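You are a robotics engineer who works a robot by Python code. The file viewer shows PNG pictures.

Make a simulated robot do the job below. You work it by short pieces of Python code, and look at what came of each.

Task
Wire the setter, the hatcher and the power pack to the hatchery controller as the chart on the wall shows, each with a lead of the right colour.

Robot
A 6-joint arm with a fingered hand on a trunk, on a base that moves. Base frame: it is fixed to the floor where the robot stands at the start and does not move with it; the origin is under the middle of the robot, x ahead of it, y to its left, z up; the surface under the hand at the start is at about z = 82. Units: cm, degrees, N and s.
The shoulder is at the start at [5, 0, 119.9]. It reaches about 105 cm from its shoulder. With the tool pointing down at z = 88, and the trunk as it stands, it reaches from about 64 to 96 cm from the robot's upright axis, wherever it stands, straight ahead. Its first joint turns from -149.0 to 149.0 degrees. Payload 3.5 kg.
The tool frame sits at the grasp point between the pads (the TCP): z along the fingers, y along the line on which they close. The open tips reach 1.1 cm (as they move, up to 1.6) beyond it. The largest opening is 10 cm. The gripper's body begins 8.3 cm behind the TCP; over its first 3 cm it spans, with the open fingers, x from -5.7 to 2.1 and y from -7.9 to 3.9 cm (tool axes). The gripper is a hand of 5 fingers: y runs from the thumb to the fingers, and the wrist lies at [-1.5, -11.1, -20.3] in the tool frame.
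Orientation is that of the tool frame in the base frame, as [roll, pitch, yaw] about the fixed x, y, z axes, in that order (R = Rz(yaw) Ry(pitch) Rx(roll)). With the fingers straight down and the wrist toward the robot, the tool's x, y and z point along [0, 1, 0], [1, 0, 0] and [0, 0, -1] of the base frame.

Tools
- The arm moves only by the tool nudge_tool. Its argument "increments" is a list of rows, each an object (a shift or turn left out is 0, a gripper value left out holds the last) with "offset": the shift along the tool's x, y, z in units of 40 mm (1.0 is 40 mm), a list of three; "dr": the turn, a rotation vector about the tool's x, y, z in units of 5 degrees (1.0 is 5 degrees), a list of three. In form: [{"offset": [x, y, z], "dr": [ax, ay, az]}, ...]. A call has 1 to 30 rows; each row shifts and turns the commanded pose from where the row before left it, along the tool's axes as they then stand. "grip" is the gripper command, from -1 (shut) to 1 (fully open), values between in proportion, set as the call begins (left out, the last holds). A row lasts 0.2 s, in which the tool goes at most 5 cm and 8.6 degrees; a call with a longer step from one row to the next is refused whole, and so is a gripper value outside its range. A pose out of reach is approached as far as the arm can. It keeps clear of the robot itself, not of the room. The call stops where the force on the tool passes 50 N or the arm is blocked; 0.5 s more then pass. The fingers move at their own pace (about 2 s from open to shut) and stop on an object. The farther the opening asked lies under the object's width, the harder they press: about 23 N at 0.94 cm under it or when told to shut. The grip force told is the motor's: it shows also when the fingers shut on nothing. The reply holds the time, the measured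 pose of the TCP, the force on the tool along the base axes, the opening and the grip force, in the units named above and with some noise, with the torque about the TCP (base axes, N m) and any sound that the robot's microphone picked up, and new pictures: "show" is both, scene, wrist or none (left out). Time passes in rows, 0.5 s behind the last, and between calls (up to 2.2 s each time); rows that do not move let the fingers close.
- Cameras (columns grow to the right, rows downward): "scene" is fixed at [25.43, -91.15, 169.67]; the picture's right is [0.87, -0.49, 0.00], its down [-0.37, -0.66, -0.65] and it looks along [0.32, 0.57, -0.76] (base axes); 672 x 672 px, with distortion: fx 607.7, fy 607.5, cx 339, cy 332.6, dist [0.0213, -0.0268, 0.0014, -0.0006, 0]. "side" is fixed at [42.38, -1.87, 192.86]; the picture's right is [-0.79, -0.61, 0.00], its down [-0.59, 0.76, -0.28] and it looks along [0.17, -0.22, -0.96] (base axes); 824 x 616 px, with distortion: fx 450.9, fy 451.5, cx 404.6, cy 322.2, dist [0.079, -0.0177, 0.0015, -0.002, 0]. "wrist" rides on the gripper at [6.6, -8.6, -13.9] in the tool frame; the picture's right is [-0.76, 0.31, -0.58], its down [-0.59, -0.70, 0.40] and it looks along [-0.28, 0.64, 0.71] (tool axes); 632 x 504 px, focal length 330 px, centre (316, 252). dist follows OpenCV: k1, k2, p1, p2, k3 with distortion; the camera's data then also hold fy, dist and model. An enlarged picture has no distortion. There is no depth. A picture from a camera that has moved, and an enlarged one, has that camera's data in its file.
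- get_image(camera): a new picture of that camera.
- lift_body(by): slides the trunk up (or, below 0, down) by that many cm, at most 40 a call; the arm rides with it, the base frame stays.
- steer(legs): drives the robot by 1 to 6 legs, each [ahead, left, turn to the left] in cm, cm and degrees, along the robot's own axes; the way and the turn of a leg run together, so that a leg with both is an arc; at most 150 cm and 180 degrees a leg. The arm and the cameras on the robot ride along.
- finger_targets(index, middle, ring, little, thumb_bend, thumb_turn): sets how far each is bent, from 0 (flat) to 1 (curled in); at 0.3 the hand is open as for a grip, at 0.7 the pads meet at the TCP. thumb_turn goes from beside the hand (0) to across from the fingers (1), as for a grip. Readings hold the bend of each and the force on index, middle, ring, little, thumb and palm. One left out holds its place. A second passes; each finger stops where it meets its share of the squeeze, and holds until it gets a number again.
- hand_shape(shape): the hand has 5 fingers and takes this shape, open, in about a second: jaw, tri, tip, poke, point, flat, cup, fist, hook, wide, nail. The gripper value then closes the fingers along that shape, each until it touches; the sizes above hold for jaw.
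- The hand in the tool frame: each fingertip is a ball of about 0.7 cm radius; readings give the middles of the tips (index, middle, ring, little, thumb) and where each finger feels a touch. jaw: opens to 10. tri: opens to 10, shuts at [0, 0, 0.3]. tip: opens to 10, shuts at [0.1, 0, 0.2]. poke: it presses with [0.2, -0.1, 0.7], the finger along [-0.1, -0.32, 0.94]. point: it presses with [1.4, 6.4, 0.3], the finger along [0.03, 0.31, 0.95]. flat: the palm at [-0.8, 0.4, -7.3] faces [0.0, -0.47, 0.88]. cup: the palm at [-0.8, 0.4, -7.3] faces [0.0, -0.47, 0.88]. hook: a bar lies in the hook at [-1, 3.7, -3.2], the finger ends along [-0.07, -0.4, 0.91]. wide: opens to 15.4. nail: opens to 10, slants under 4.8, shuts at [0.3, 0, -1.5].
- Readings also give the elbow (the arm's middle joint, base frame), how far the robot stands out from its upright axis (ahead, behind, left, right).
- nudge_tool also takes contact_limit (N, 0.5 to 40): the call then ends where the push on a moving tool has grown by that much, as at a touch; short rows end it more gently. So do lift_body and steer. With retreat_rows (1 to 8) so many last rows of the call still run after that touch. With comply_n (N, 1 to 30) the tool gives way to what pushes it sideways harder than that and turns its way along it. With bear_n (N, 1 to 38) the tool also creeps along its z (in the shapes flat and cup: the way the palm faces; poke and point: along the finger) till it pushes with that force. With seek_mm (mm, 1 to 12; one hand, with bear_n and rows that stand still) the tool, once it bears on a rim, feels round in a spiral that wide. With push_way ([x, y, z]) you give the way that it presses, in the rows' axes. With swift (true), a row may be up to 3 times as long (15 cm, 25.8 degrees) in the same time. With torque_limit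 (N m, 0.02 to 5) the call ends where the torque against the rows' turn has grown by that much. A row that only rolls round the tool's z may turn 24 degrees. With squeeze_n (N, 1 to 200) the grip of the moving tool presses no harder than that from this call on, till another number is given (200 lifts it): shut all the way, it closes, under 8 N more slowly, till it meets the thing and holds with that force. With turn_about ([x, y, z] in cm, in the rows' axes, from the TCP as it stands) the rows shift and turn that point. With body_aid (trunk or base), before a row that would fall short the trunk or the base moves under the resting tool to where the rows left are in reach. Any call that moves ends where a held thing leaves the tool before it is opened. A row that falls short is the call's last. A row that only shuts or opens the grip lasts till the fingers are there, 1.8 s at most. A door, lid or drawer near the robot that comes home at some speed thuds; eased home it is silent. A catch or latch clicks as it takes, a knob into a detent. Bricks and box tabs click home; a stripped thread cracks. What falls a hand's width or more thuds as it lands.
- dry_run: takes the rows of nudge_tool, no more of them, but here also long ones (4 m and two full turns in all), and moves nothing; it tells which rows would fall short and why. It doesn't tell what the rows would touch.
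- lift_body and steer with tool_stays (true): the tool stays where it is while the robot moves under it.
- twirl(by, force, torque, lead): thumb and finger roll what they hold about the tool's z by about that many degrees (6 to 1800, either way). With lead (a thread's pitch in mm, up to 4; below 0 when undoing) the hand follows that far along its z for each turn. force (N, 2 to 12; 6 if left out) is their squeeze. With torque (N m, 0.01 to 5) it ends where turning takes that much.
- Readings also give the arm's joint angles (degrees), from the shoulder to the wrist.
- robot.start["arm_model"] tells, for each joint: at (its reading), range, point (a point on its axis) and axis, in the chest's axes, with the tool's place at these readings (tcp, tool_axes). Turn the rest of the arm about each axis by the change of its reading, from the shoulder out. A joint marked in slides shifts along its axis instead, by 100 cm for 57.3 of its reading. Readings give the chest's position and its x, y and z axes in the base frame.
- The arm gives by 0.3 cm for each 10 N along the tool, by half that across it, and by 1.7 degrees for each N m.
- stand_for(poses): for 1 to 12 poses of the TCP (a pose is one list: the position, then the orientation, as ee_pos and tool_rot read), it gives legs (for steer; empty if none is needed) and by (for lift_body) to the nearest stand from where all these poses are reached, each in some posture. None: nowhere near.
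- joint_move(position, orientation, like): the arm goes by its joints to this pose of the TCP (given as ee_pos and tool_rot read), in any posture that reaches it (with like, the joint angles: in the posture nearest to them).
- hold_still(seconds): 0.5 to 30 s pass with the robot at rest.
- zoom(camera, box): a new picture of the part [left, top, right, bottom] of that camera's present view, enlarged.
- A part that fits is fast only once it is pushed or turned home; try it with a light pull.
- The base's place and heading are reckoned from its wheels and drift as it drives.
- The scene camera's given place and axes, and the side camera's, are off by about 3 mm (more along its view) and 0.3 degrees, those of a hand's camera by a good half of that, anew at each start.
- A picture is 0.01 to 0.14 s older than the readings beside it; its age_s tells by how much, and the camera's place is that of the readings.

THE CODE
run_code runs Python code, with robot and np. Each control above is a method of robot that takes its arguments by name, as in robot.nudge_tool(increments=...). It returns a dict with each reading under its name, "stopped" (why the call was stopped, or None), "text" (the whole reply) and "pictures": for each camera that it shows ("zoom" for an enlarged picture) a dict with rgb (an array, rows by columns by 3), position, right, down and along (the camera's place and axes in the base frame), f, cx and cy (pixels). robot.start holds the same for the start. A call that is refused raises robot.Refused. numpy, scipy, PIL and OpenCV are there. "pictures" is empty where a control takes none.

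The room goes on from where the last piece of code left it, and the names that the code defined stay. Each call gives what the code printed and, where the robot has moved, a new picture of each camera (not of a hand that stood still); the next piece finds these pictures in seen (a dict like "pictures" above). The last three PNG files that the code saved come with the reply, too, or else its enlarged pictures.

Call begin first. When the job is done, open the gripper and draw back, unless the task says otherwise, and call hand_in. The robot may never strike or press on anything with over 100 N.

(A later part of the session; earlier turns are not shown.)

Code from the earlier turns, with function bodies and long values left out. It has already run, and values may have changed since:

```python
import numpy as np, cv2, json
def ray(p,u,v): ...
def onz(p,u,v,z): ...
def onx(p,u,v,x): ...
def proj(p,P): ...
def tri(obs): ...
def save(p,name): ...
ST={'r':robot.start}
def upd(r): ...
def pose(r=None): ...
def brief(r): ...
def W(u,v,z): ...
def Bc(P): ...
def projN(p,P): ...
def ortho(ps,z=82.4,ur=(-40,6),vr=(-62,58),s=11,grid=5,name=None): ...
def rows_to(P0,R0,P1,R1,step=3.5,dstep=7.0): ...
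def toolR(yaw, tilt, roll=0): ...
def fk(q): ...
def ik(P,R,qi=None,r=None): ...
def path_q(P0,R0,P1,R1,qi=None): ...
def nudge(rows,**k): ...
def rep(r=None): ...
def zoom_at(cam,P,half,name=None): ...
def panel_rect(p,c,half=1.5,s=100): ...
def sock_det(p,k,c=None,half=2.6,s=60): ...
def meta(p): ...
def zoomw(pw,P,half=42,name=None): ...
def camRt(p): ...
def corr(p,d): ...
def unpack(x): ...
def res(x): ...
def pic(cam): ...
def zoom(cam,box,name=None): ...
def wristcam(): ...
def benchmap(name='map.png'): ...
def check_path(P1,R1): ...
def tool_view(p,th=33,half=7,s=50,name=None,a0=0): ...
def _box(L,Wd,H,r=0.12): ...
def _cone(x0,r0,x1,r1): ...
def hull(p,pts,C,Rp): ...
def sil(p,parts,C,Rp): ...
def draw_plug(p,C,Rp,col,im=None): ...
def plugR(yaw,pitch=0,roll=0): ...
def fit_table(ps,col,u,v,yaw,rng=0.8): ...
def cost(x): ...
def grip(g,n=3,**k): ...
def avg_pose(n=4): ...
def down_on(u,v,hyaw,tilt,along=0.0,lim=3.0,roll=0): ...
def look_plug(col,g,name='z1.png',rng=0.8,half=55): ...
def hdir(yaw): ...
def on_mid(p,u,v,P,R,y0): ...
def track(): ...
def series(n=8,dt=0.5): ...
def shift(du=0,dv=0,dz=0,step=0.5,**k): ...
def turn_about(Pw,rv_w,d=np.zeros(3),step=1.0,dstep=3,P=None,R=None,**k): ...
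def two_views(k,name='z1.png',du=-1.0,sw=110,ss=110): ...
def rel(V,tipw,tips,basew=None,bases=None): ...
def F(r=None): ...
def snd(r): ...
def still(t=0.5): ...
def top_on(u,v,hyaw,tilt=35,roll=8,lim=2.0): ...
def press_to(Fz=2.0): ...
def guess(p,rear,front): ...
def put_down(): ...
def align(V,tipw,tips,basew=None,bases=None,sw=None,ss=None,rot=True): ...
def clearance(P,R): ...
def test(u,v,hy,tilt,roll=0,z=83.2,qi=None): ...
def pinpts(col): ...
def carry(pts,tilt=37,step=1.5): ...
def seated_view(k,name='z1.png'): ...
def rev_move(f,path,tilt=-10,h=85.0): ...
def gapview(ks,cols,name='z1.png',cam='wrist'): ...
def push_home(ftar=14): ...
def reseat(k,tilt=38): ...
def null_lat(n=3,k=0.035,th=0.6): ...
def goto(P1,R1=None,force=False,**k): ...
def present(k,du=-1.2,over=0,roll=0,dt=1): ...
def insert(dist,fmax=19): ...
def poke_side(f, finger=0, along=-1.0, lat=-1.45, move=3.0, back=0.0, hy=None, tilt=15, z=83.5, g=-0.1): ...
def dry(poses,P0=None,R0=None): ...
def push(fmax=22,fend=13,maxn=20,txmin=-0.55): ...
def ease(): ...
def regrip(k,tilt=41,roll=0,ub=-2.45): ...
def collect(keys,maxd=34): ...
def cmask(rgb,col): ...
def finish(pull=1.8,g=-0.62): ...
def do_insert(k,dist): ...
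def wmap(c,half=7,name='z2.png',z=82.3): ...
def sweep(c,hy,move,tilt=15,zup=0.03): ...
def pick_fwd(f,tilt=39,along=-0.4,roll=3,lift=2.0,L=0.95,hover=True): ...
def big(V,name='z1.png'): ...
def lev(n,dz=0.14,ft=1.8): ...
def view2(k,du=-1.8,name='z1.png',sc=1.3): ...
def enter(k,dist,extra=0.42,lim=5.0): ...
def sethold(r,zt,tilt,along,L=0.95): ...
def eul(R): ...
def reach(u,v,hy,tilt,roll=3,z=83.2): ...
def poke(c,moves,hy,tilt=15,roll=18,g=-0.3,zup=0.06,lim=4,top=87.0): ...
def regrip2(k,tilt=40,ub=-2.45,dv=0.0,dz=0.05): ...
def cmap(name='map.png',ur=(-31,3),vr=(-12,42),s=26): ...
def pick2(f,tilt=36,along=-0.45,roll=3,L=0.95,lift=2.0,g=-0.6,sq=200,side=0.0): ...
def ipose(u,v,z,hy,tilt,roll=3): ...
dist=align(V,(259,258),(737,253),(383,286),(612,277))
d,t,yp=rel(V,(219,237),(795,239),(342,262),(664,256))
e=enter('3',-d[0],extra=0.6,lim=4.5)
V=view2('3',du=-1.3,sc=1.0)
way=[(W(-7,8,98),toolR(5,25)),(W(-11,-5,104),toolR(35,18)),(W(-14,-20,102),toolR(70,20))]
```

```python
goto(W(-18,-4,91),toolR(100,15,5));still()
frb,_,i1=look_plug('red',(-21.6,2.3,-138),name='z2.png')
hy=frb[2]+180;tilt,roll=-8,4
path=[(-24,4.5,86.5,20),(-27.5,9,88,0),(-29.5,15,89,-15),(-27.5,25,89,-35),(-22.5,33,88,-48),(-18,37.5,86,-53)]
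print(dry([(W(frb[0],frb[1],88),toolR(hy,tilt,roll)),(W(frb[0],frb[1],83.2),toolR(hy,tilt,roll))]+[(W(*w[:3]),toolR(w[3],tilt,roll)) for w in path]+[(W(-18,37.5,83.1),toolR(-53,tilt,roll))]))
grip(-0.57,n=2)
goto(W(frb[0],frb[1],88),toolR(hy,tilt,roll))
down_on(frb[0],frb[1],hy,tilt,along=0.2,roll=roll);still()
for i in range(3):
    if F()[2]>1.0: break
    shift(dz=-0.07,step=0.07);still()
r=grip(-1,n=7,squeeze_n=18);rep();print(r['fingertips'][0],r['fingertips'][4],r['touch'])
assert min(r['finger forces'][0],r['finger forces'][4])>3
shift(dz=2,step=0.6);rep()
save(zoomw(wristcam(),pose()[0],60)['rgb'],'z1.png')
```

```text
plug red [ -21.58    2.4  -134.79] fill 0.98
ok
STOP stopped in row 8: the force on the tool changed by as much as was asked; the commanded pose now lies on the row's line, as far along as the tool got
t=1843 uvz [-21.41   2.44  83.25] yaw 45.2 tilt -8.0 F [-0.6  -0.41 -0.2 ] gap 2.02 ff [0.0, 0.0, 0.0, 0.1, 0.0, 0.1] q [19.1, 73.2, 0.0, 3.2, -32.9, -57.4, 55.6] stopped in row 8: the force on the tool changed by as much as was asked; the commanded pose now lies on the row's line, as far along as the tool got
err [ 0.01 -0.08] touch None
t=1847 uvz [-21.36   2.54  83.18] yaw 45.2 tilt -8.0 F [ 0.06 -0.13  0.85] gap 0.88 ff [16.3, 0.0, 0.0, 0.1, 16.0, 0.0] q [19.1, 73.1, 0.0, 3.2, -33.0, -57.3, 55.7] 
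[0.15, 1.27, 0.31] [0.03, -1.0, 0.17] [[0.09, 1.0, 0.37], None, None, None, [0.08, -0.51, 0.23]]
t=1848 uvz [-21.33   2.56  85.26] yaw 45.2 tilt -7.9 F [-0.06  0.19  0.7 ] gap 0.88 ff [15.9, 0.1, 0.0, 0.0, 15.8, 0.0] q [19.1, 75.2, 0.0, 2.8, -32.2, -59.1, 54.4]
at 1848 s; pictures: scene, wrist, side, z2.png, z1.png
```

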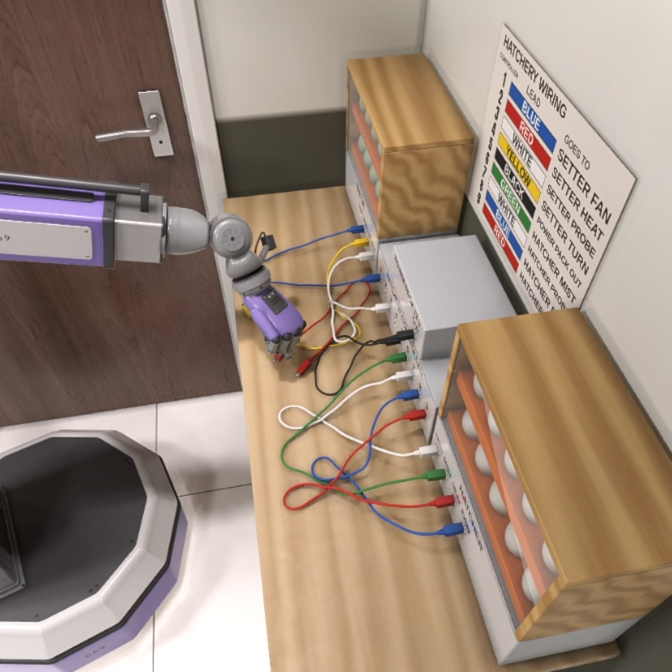

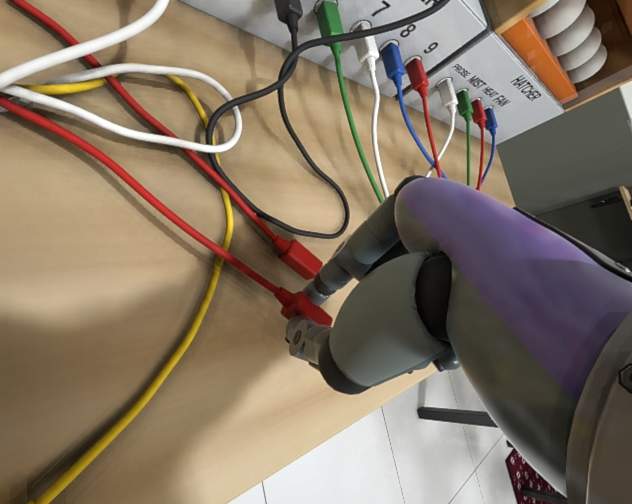

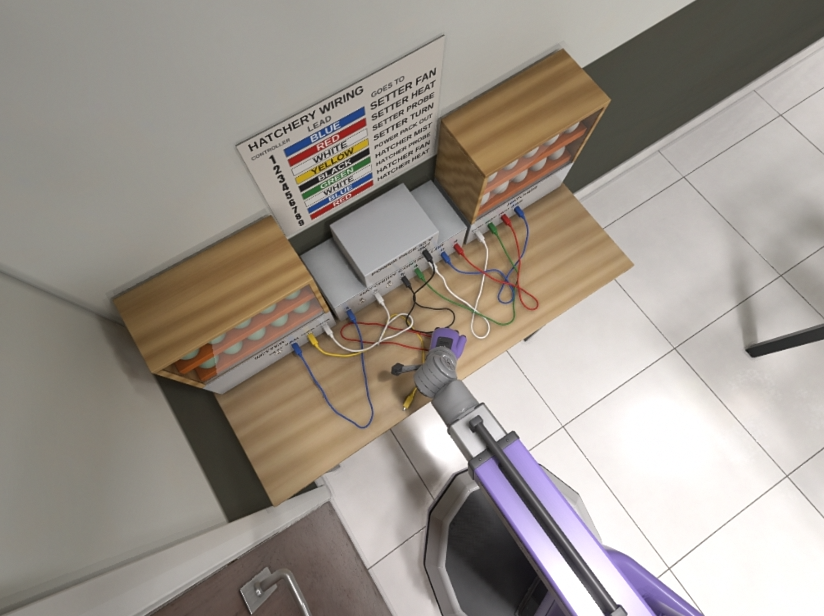

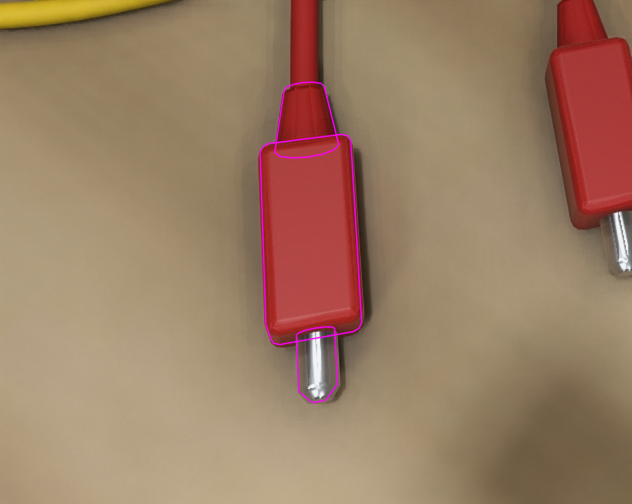

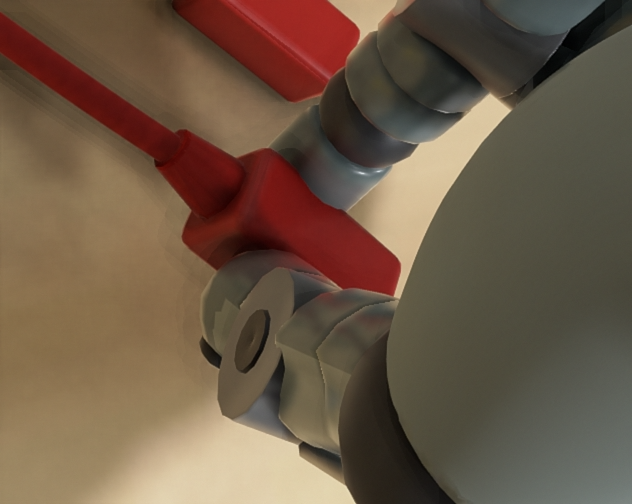

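```python
def rcarry(path,tilt,roll,lim=4):
    for w in path:
        r=goto(W(*w[:3]),toolR(w[3],tilt,roll),step=1.2,dstep=4,contact_limit=lim);still();rep()
        assert not r['stopped']
rcarry(path[:4],tilt,roll)
save(zoom_at('scene',W(-14,14,82.5),85)['rgb'],'z1.png')
```

```text
t=1851 uvz [-24.     4.54  86.22] yaw 20.1 tilt -7.7 F [-0.15 -0.06  0.01] gap 0.87 ff [15.9, 0.0, 0.0, 0.0, 15.8, 0.0] q [14.9, 76.6, 0.0, 3.3, -34.8, -75.9, 79.2] 
t=1854 uvz [-27.45   8.9   88.26] yaw -0.1 tilt -8.5 F [ 0.62 -0.12  0.15] gap 1.08 ff [15.2, 0.1, 0.0, 0.0, 15.1, 0.0] q [9.9, 78.7, 0.0, 3.5, -31.5, -91.9, 98.4] 
t=1858 uvz [-29.57  14.95  88.85] yaw -15.2 tilt -7.5 F [ 0.23 -0.16 -0.36] gap 0.74 ff [17.0, 0.0, 0.0, 0.1, 16.9, 0.0] q [4.3, 79.6, 0.0, 4.1, -25.6, -101.7, 116.4] 
t=1864 uvz [-27.5   24.98  89.15] yaw -34.6 tilt -8.1 F [0.04 0.08 0.06] gap 1.5 ff [15.8, 0.0, 0.0, 0.0, 15.9, 0.1] q [-2.0, 81.0, 0.0, 8.2, -13.7, -112.2, 140.6]
at 1864 s; pictures: scene, wrist, side, z1.png
```

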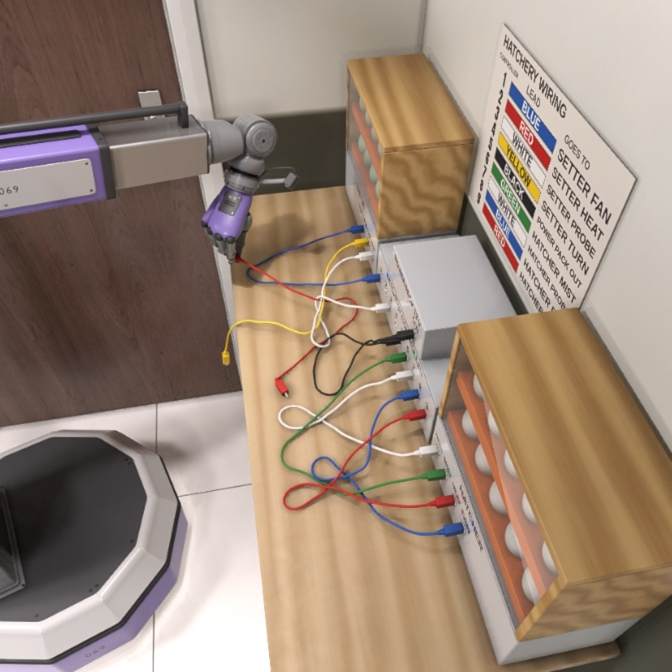

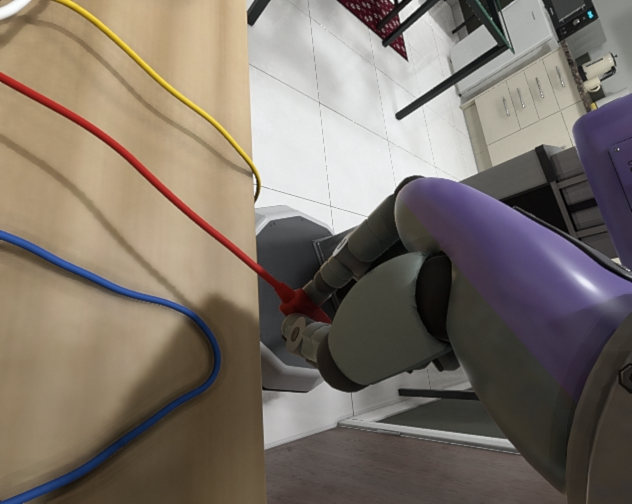

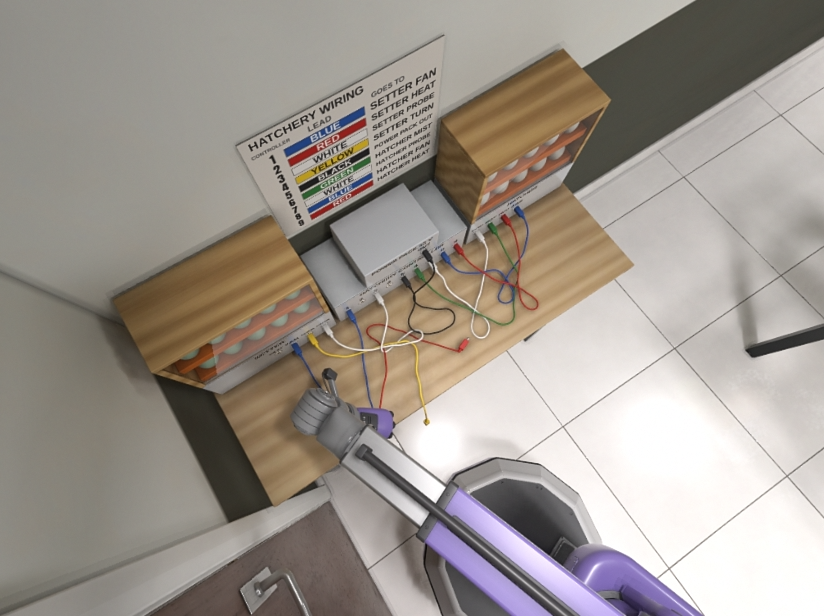

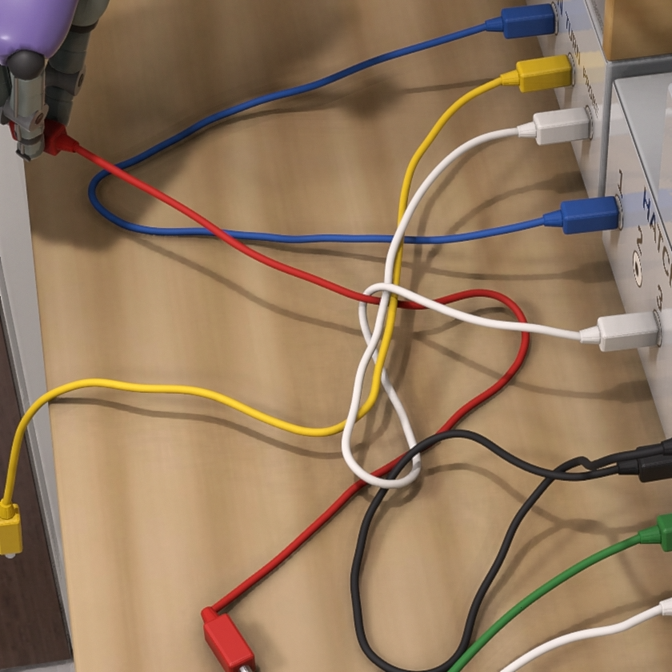

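```python
rcarry(path[4:],tilt,roll)
save(zoom_at('scene',W(-14,22,82.5),85)['rgb'],'z1.png')
```

```text
t=1869 uvz [-22.39  33.16  88.03] yaw -48.3 tilt -7.7 F [-0.33 -0.37 -0.65] gap 1.02 ff [15.7, 0.0, 0.0, 0.0, 15.6, 0.0] q [-4.9, 81.2, 0.0, 13.0, -4.3, -114.5, 158.3] 
t=1873 uvz [-18.19  37.52  85.84] yaw -52.8 tilt -8.0 F [ 0.15 -0.81 -0.28] gap 1.02 ff [16.4, 0.1, 0.0, 0.1, 16.1, 0.0] q [-6.0, 80.3, 0.0, 16.5, -0.5, -114.2, 164.4]
at 1873 s; pictures: scene, wrist, side, z1.png
```

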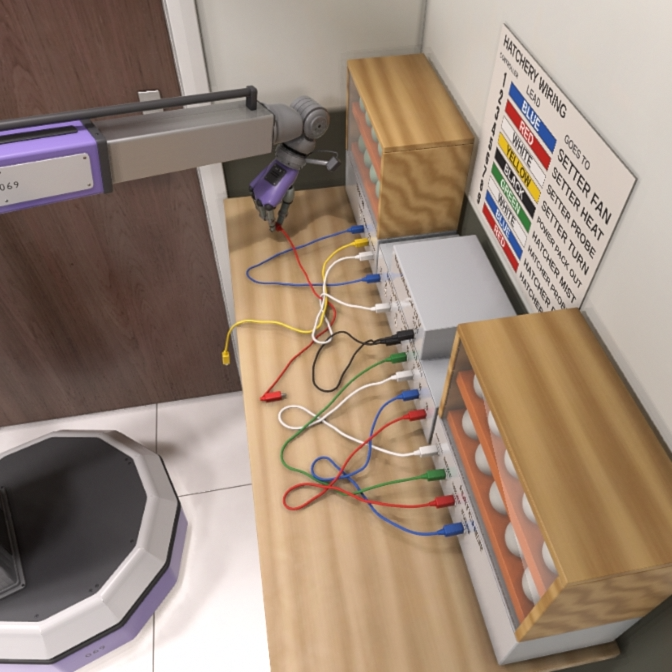

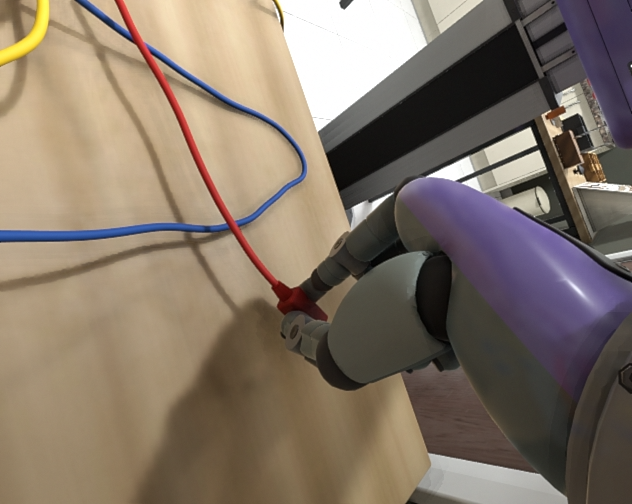

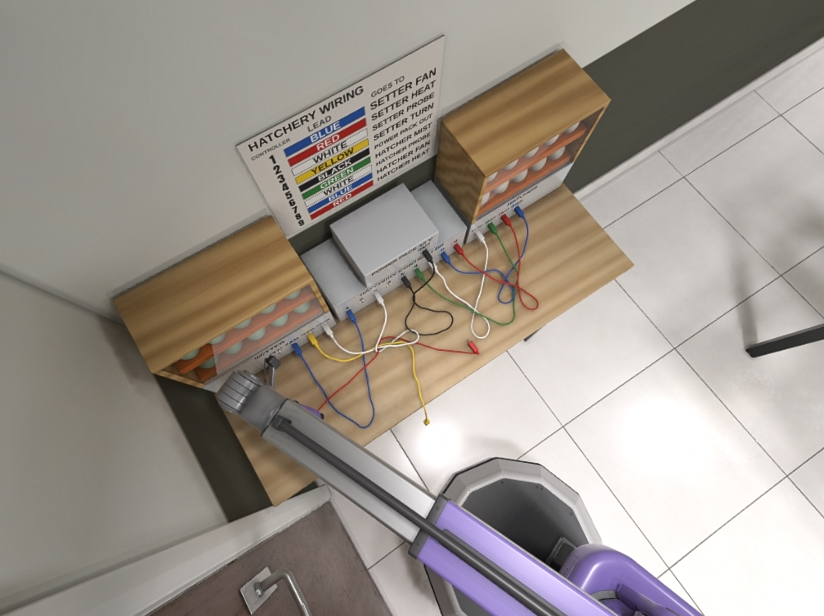

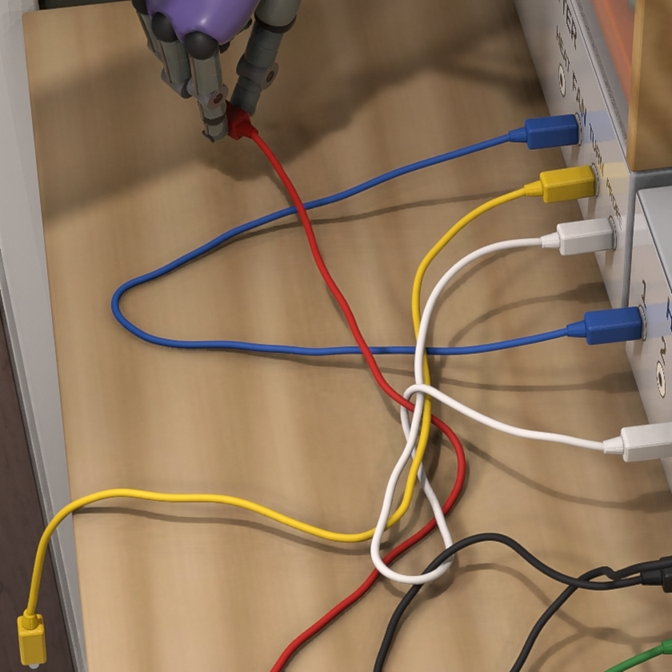

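```python
put_down()
way=[(W(-18,34,91),toolR(-10,5)),(W(-14,33,92),toolR(50,15)),(W(-16,32,89),toolR(105,25))]
print(dry(way))
for P,R in way: goto(P,R)
still()
frb,_,i1=look_plug('red',(-18,37.5,115),name='z2.png',rng=1.5)
save(zoom_at('scene',W(-22,0,82.5),60)['rgb'],'z1.png')
```

```text
STOP stopped in row 7: the force on the tool changed by as much as was asked; the commanded pose now lies on the row's line, as far along as the tool got
t=1876 uvz [-18.17  37.35  83.37] yaw -52.8 tilt -8.1 F [ 0.2  -2.15  2.  ] gap 0.86 ff [18.2, 0.1, 0.0, 0.1, 16.8, 0.0] q [-5.9, 78.4, 0.0, 16.8, -0.6, -112.4, 164.4] stopped in row 7: the force on the tool changed by as much as was asked; the commanded pose now lies on the row's line, as far along as the tool got
ok
plug red [-18.07  36.05  91.29] fill 1.00
at 1892 s; pictures: scene, wrist, side, z2.png, z1.png
```

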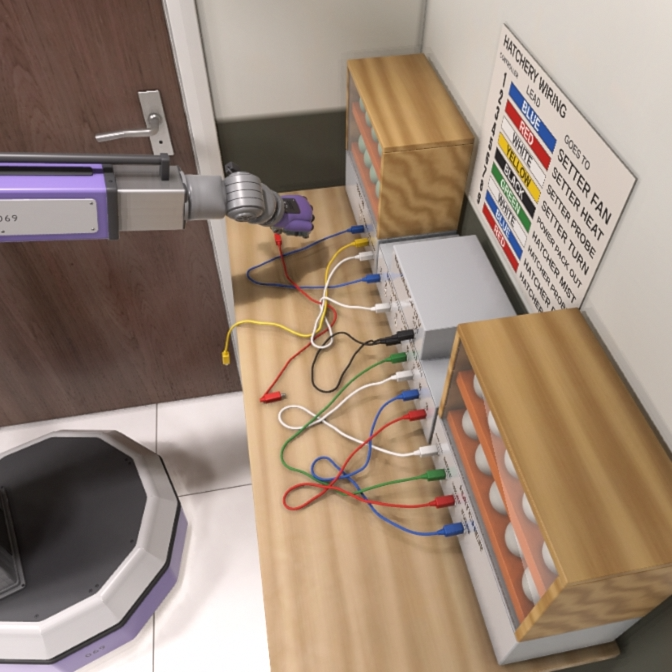

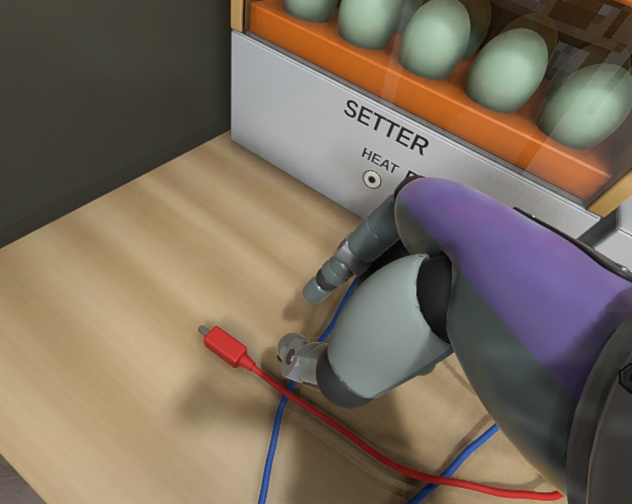

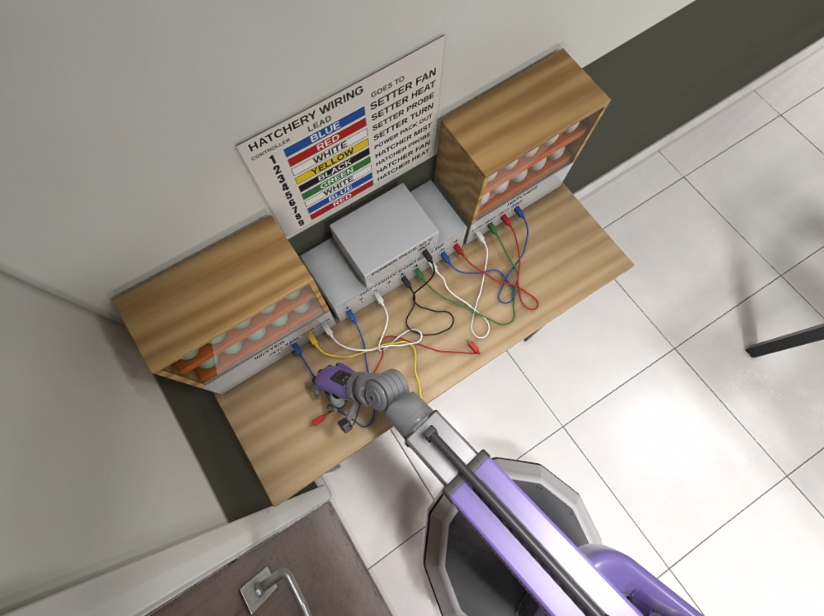

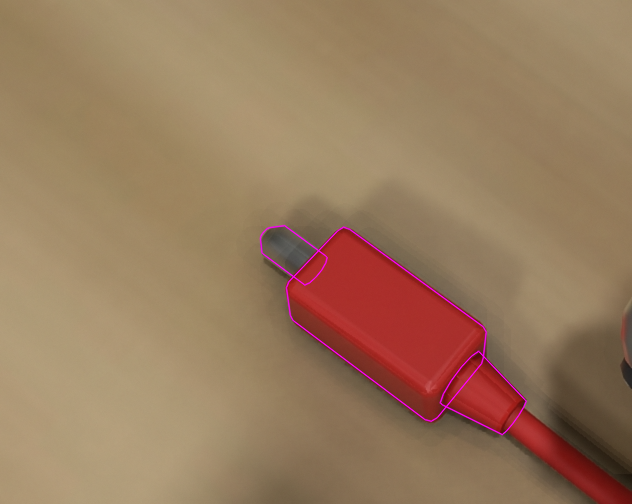

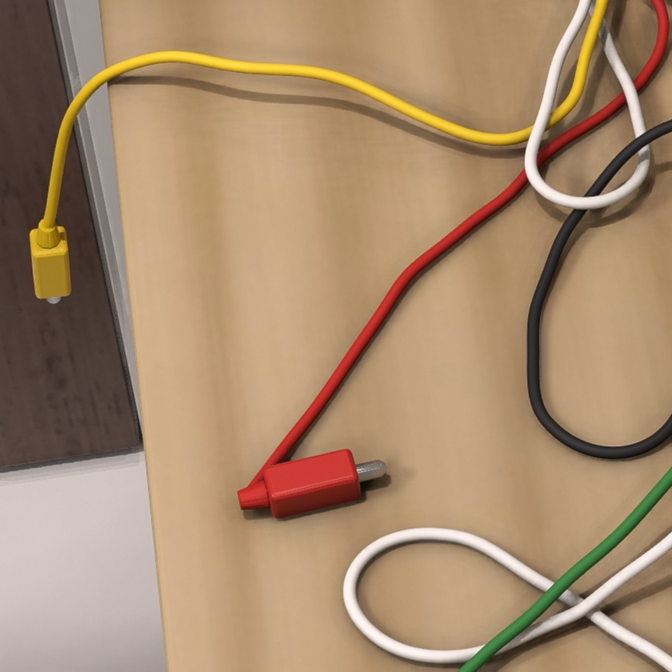

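```python
print(dry([(W(frb[0],frb[1],87),toolR(frb[2],37,3)),(W(frb[0],frb[1],83.2),toolR(frb[2],37,3))]))
pick2(frb,tilt=36,g=-0.57)
```

```text
ok
clear ('midPIP', 14.1)
STOP stopped in row 9: the force on the tool changed by as much as was asked; the commanded pose now lies on the row's line, as far along as the tool got
t=1899 uvz [-18.01  35.43  83.22] yaw 91.5 tilt 35.8 F [-0.76 -0.26  0.5 ] gap 2.05 ff [0.3, 0.0, 0.1, 0.1, 0.1, 0.0] q [6.0, 68.2, 0.0, 4.3, 42.3, -31.4, -5.2] stopped in row 9: the force on the tool changed by as much as was asked; the commanded pose now lies on the row's line, as far along as the tool got
err [0.03 0.05] touch [[-0.47, 2.21, 1.04], None, None, None, None]
z 83.14 [0.24 0.16 2.09] [[0.03, 1.03, 0.38], None, None, None, [-0.31, -0.81, 0.68]]
t=1907 uvz [-18.02  35.36  83.14] yaw 91.4 tilt 35.9 F [-0.4  -0.01  2.12] gap 0.6 ff [22.1, 0.0, 0.0, 0.0, 24.5, 0.0] q [5.9, 68.2, 0.0, 4.4, 42.2, -31.4, -5.0] 
[0.05, 1.14, 0.39] [0.01, -1.03, 0.18] [[0.1, 0.79, 0.33], None, None, None, [0.03, -0.67, 0.29]]
t=1908 uvz [-18.    35.51  85.08] yaw 91.4 tilt 35.9 F [0.38 0.76 0.9 ] gap 0.6 ff [22.4, 0.0, 0.1, 0.0, 22.5, 0.0] q [5.8, 70.1, 0.0, 4.0, 40.1, -32.7, -2.6]
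at 1908 s; pictures: scene, wrist, side, z1.png
```

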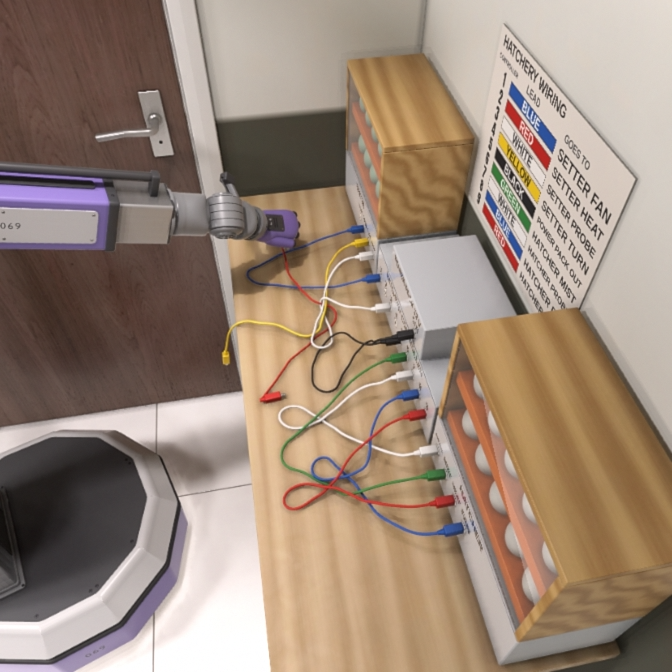

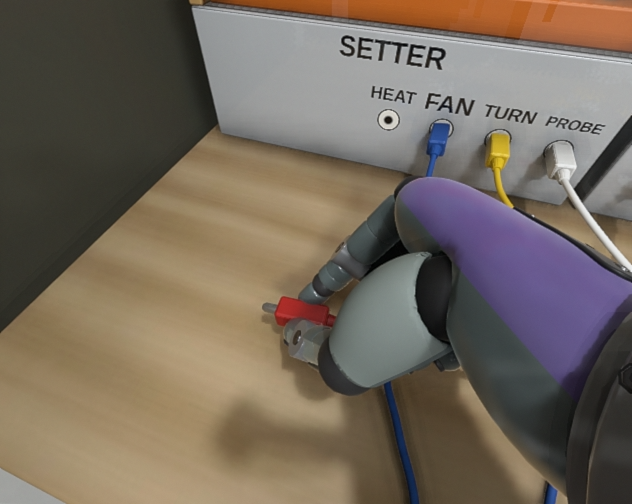

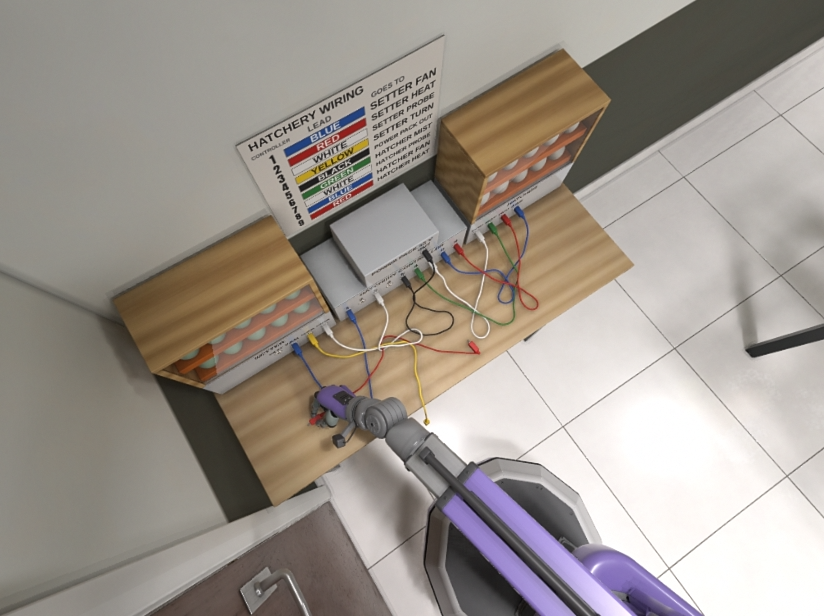

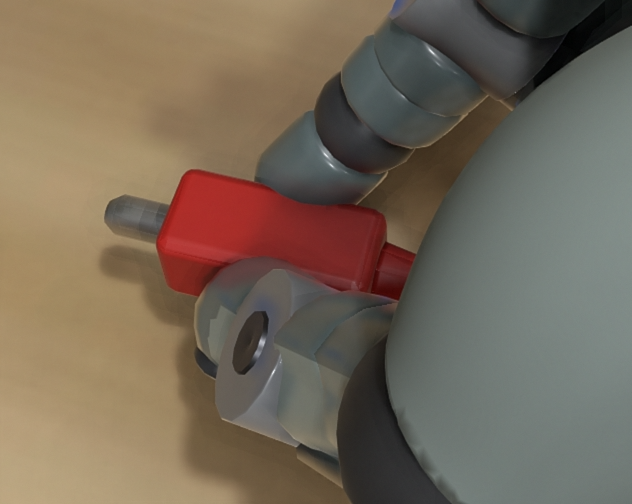

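```python
way=[(-16.5,39,87,80),(-12.5,38.5,88,48),(-8.8,36.5,88.5,18),(-6.5,35.5,88,0)]
print(dry([(W(*w[:3]),toolR(w[3],37)) for w in way]))
carry(way,tilt=37,step=1.2)
V=present('s_heat');print(ST['r']['fingertips'][0],ST['r']['fingertips'][4])
save(zoom_at('scene',W(-14,18,82.5),100)['rgb'],'z2.png')
```

```text
ok
t=1911 uvz [-16.62  38.98  86.99] yaw 80.2 tilt 36.7 F [0.25 0.19 0.  ] gap 0.6 ff [22.6, 0.0, 0.0, 0.0, 22.5, 0.0] q [-0.8, 71.3, 0.0, 3.7, 18.6, -22.5, 27.9] 
t=1913 uvz [-12.46  38.5   87.91] yaw 47.9 tilt 37.1 F [-0.22  0.66  0.7 ] gap 0.54 ff [22.2, 0.0, 0.0, 0.0, 22.0, 0.1] q [-8.7, 73.2, 0.0, 5.3, -43.2, -35.0, 109.9] 
t=1915 uvz [-8.79 36.56 88.48] yaw 17.8 tilt 37.0 F [-0.03  0.09 -0.5 ] gap 0.62 ff [22.3, 0.1, 0.0, 0.0, 22.0, 0.0] q [-12.5, 75.7, 0.0, 9.5, -52.1, -61.5, 136.7] 
t=1916 uvz [-6.46 35.44 88.12] yaw 0.0 tilt 36.8 F [ 0.54 -0.66  0.4 ] gap 0.62 ff [22.3, 0.0, 0.0, 0.0, 22.0, 0.0] q [-12.8, 76.5, 0.0, 12.9, -51.9, -76.0, 147.2] 
t=1922 uvz [-4.26 35.23 87.14] yaw -0.3 tilt 37.3 F [ 0.06 -0.53 -0.21] gap 0.92 ff [22.9, 0.0, 0.0, 0.1, 22.5, 0.0] q [-11.9, 76.1, 0.0, 14.1, -52.2, -75.0, 147.7] 
socket px [126.38 218.16] [872.25 235.76] 0.79 0.75 tri [ 0.05  0.03 -0.01]
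[0.1, 1.3, 0.29] [0.41, -0.82, 0.31]
at 1922 s; pictures: scene, wrist, side, z1.png, z2.png
```

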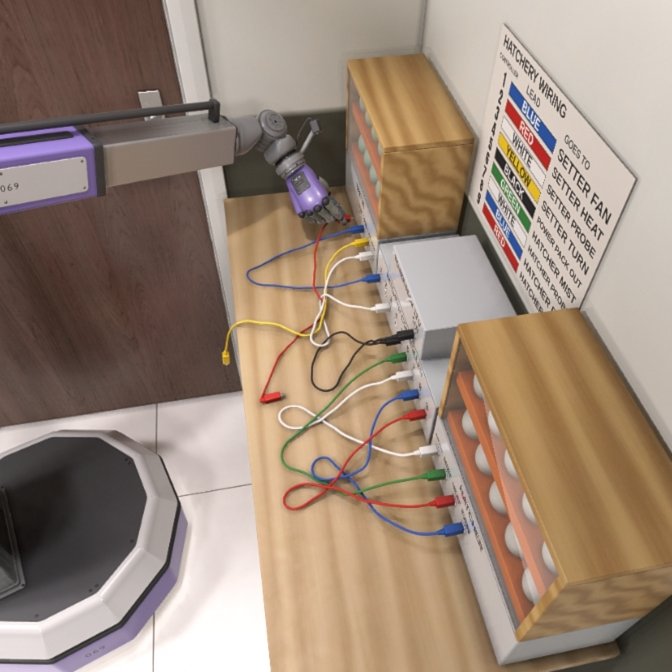

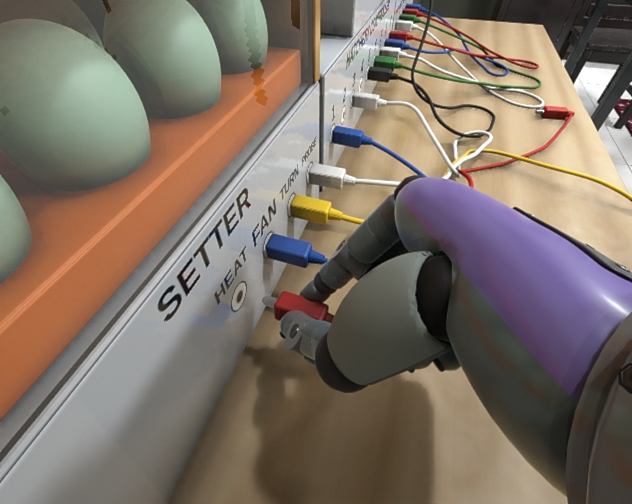

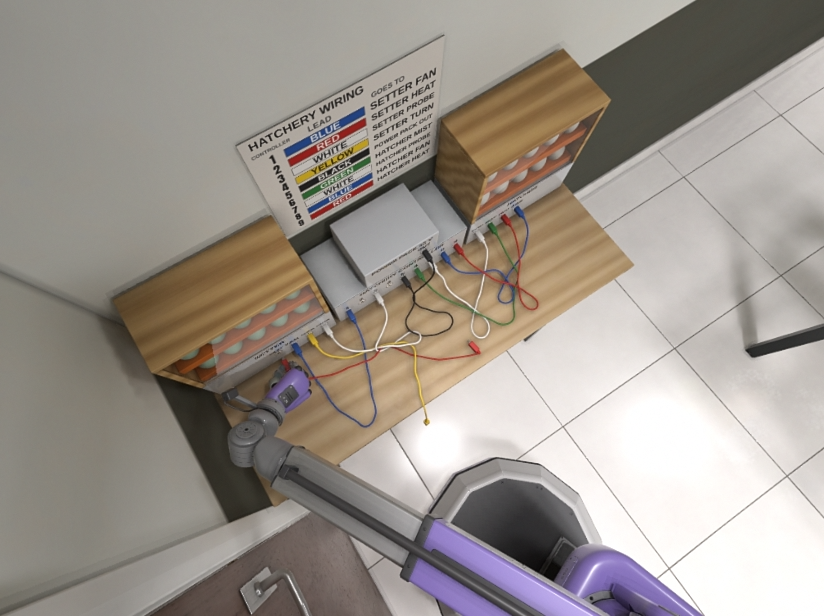

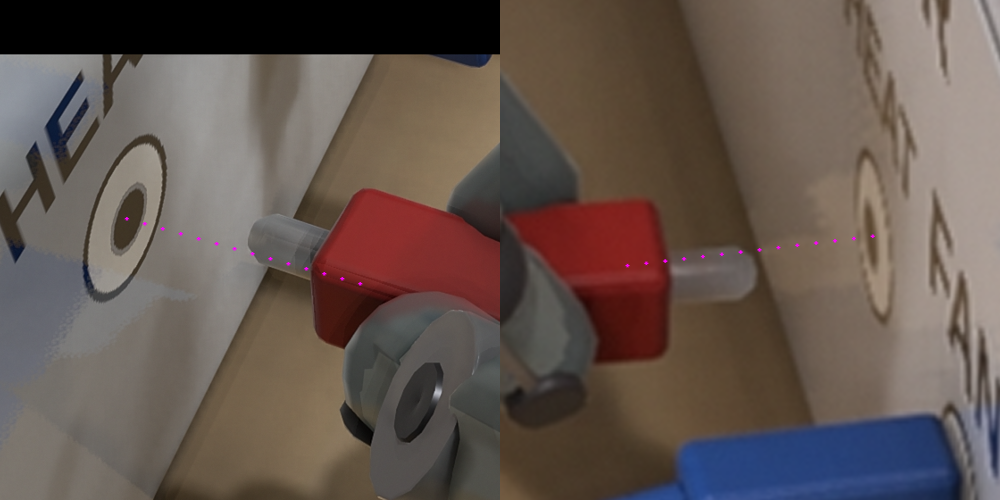

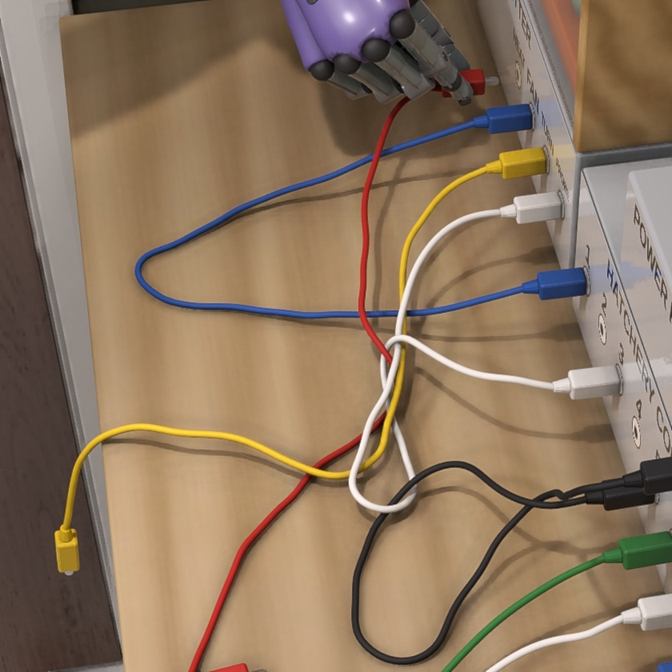

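```python
r=grip(-1,n=3,squeeze_n=16);still();rep();print(r['fingertips'][0],r['fingertips'][4])
V=two_views('s_heat',du=-1.3)
```

```text
t=1923 uvz [-4.26 35.23 87.13] yaw -0.3 tilt 37.3 F [ 0.04  0.03 -0.22] gap 0.89 ff [17.5, 0.0, 0.1, 0.0, 17.5, 0.0] q [-11.9, 76.1, 0.0, 14.1, -52.2, -75.0, 147.7] 
[0.1, 1.3, 0.29] [0.12, -0.79, 0.23]
socket px [125.64 218.26] [872.44 236.08] 0.79 0.72 tri [ 0.06  0.03 -0.01]
at 1924 s; pictures: scene, wrist, side, z1.png
```

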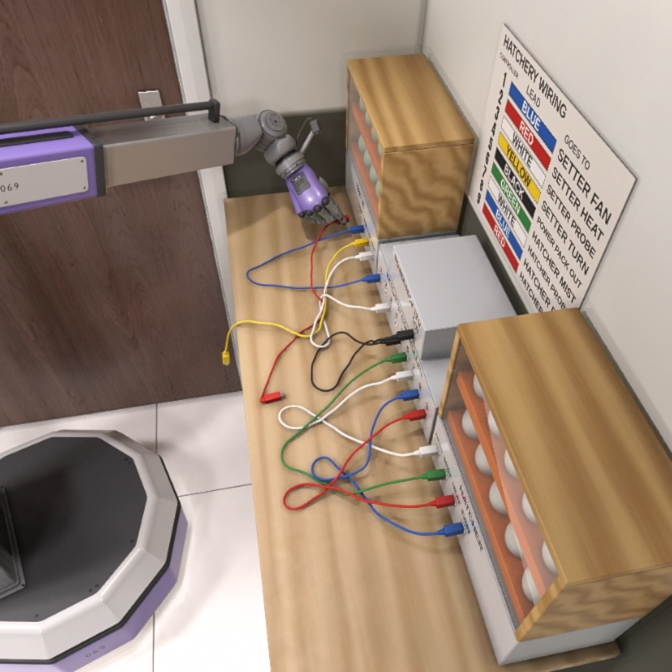

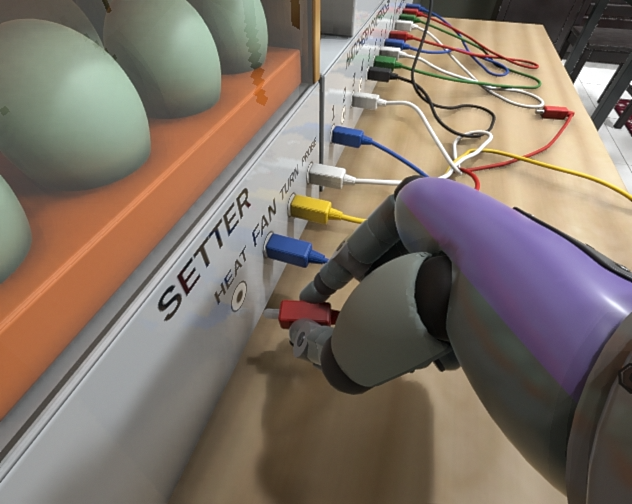

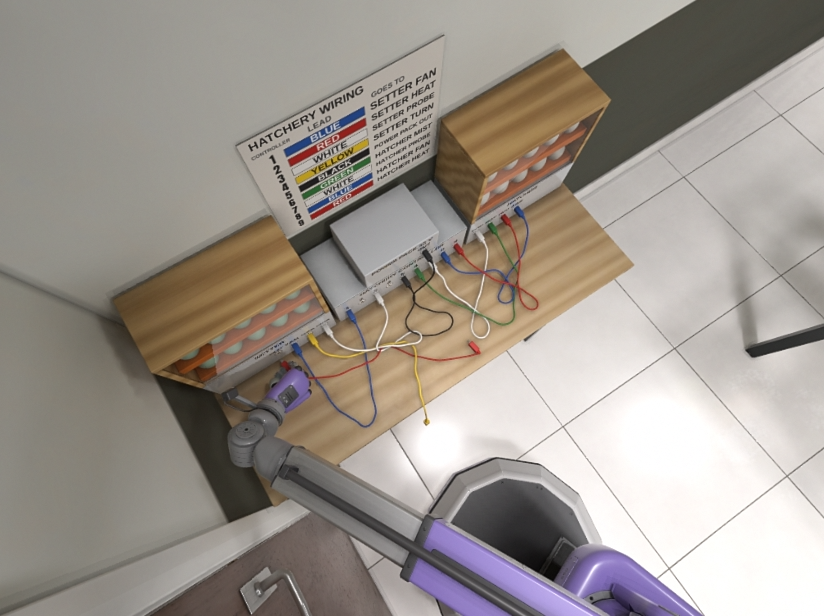

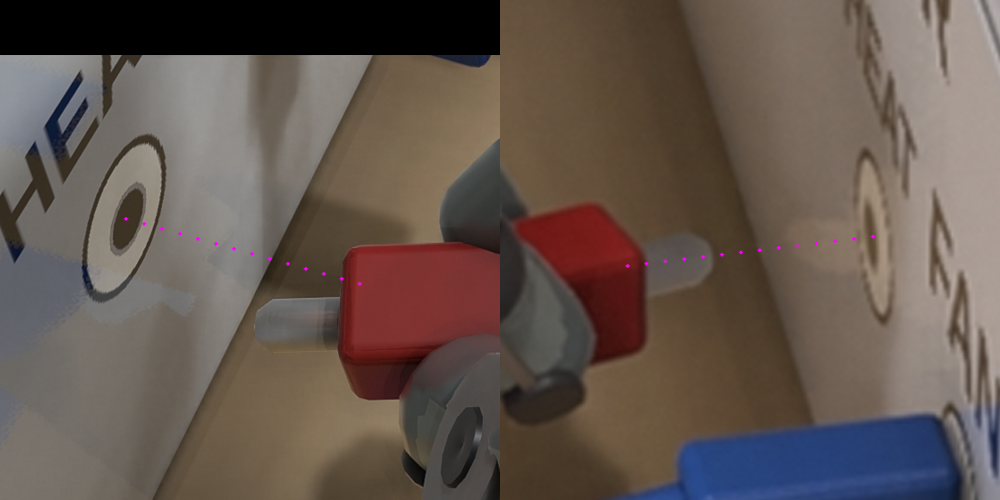

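```python
r=grip(-1,n=4,squeeze_n=12);rep()
ims=[]
for i in range(2):
    r=still(0.8);print(r['fingertips'][0],r['fingertips'][4],r['finger forces'])
    V=two_views('s_heat',du=-1.3,name=None);ims.append(np.hstack([q['rgb'] for q in V]))
save(np.vstack([ims[1],ims[0][150:400]]),'z1.png')
```

```text
t=1926 uvz [-4.26 35.23 87.14] yaw -0.3 tilt 37.3 F [ 0.04 -0.18 -0.22] gap 0.69 ff [14.6, 0.0, 0.1, 0.0, 14.2, 0.0] q [-11.9, 76.1, 0.0, 14.1, -52.2, -75.0, 147.7] 
[0.04, 1.26, 0.29] [0.13, -0.94, 0.33] [14.3, 0.1, 0.0, 0.0, 14.0, 0.0]
socket px [125.22 218.95] [872.24 235.71] 0.78 0.73 tri [ 0.06  0.04 -0.01]
[0.09, 1.28, 0.23] [0.13, -0.94, 0.33] [14.3, 0.0, 0.0, 0.0, 14.0, 0.1]
socket px [125.25 219.  ] [872.24 235.66] 0.78 0.73 tri [ 0.06  0.04 -0.01]
at 1927 s; pictures: scene, wrist, side, z1.png
```

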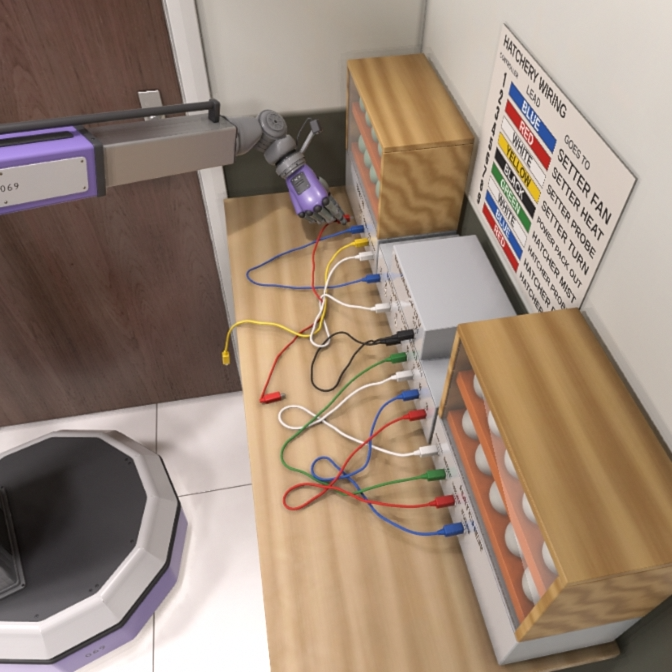

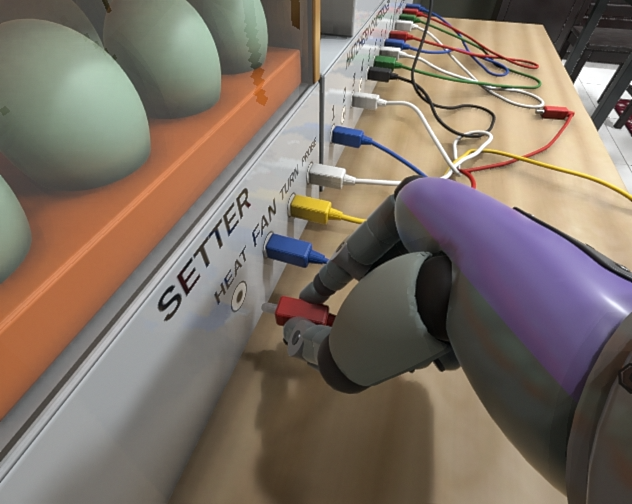

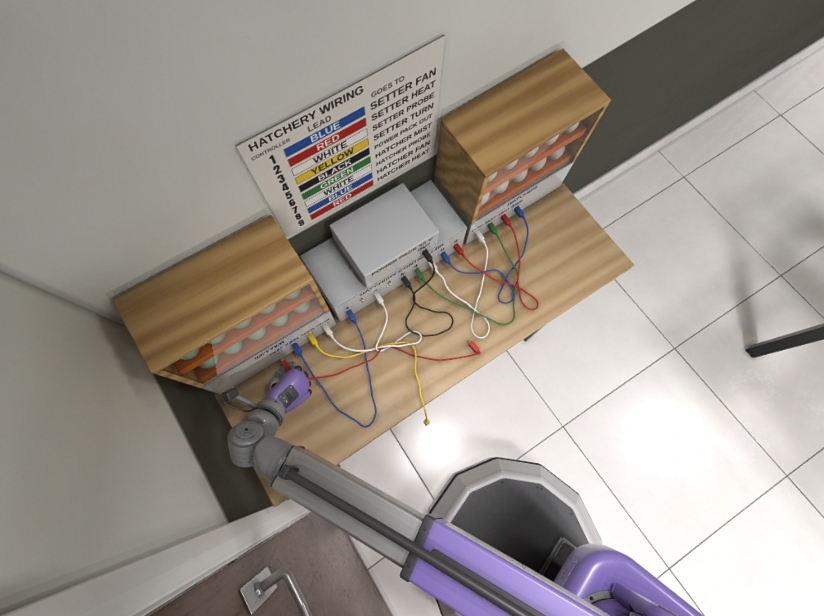

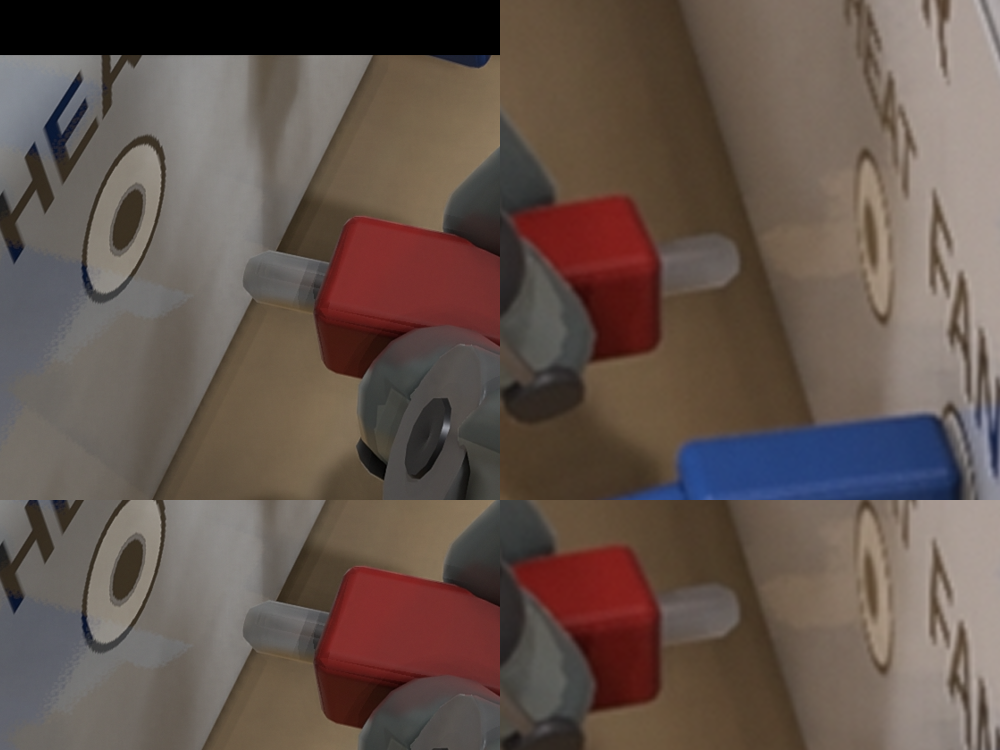

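```python
dist=align(V,(243,274),(740,258),(332,291),(655,269));shift(du=dist-0.6,step=0.25);still(1.5);rep()
V=two_views('s_heat',du=-1.0)
```

```text
tip-socket [-1.38  0.14 -0.2 ] e [0.05, 0.05] len 0.95 yaw 4.4 pitch -2.2 e [0.02, 0.02]
t=1931 uvz [-3.45 35.48 87.34] yaw -3.9 tilt 37.3 F [-0.21  0.68 -0.21] gap 0.63 ff [14.3, 0.0, 0.1, 0.1, 13.7, 0.0] q [-11.9, 76.6, 0.0, 15.0, -51.5, -77.9, 149.5] 
socket px [162.94 231.98] [844.09 238.01] 0.82 0.74 tri [-0.02  0.01 -0.  ]
at 1931 s; pictures: scene, wrist, side, z1.png
```

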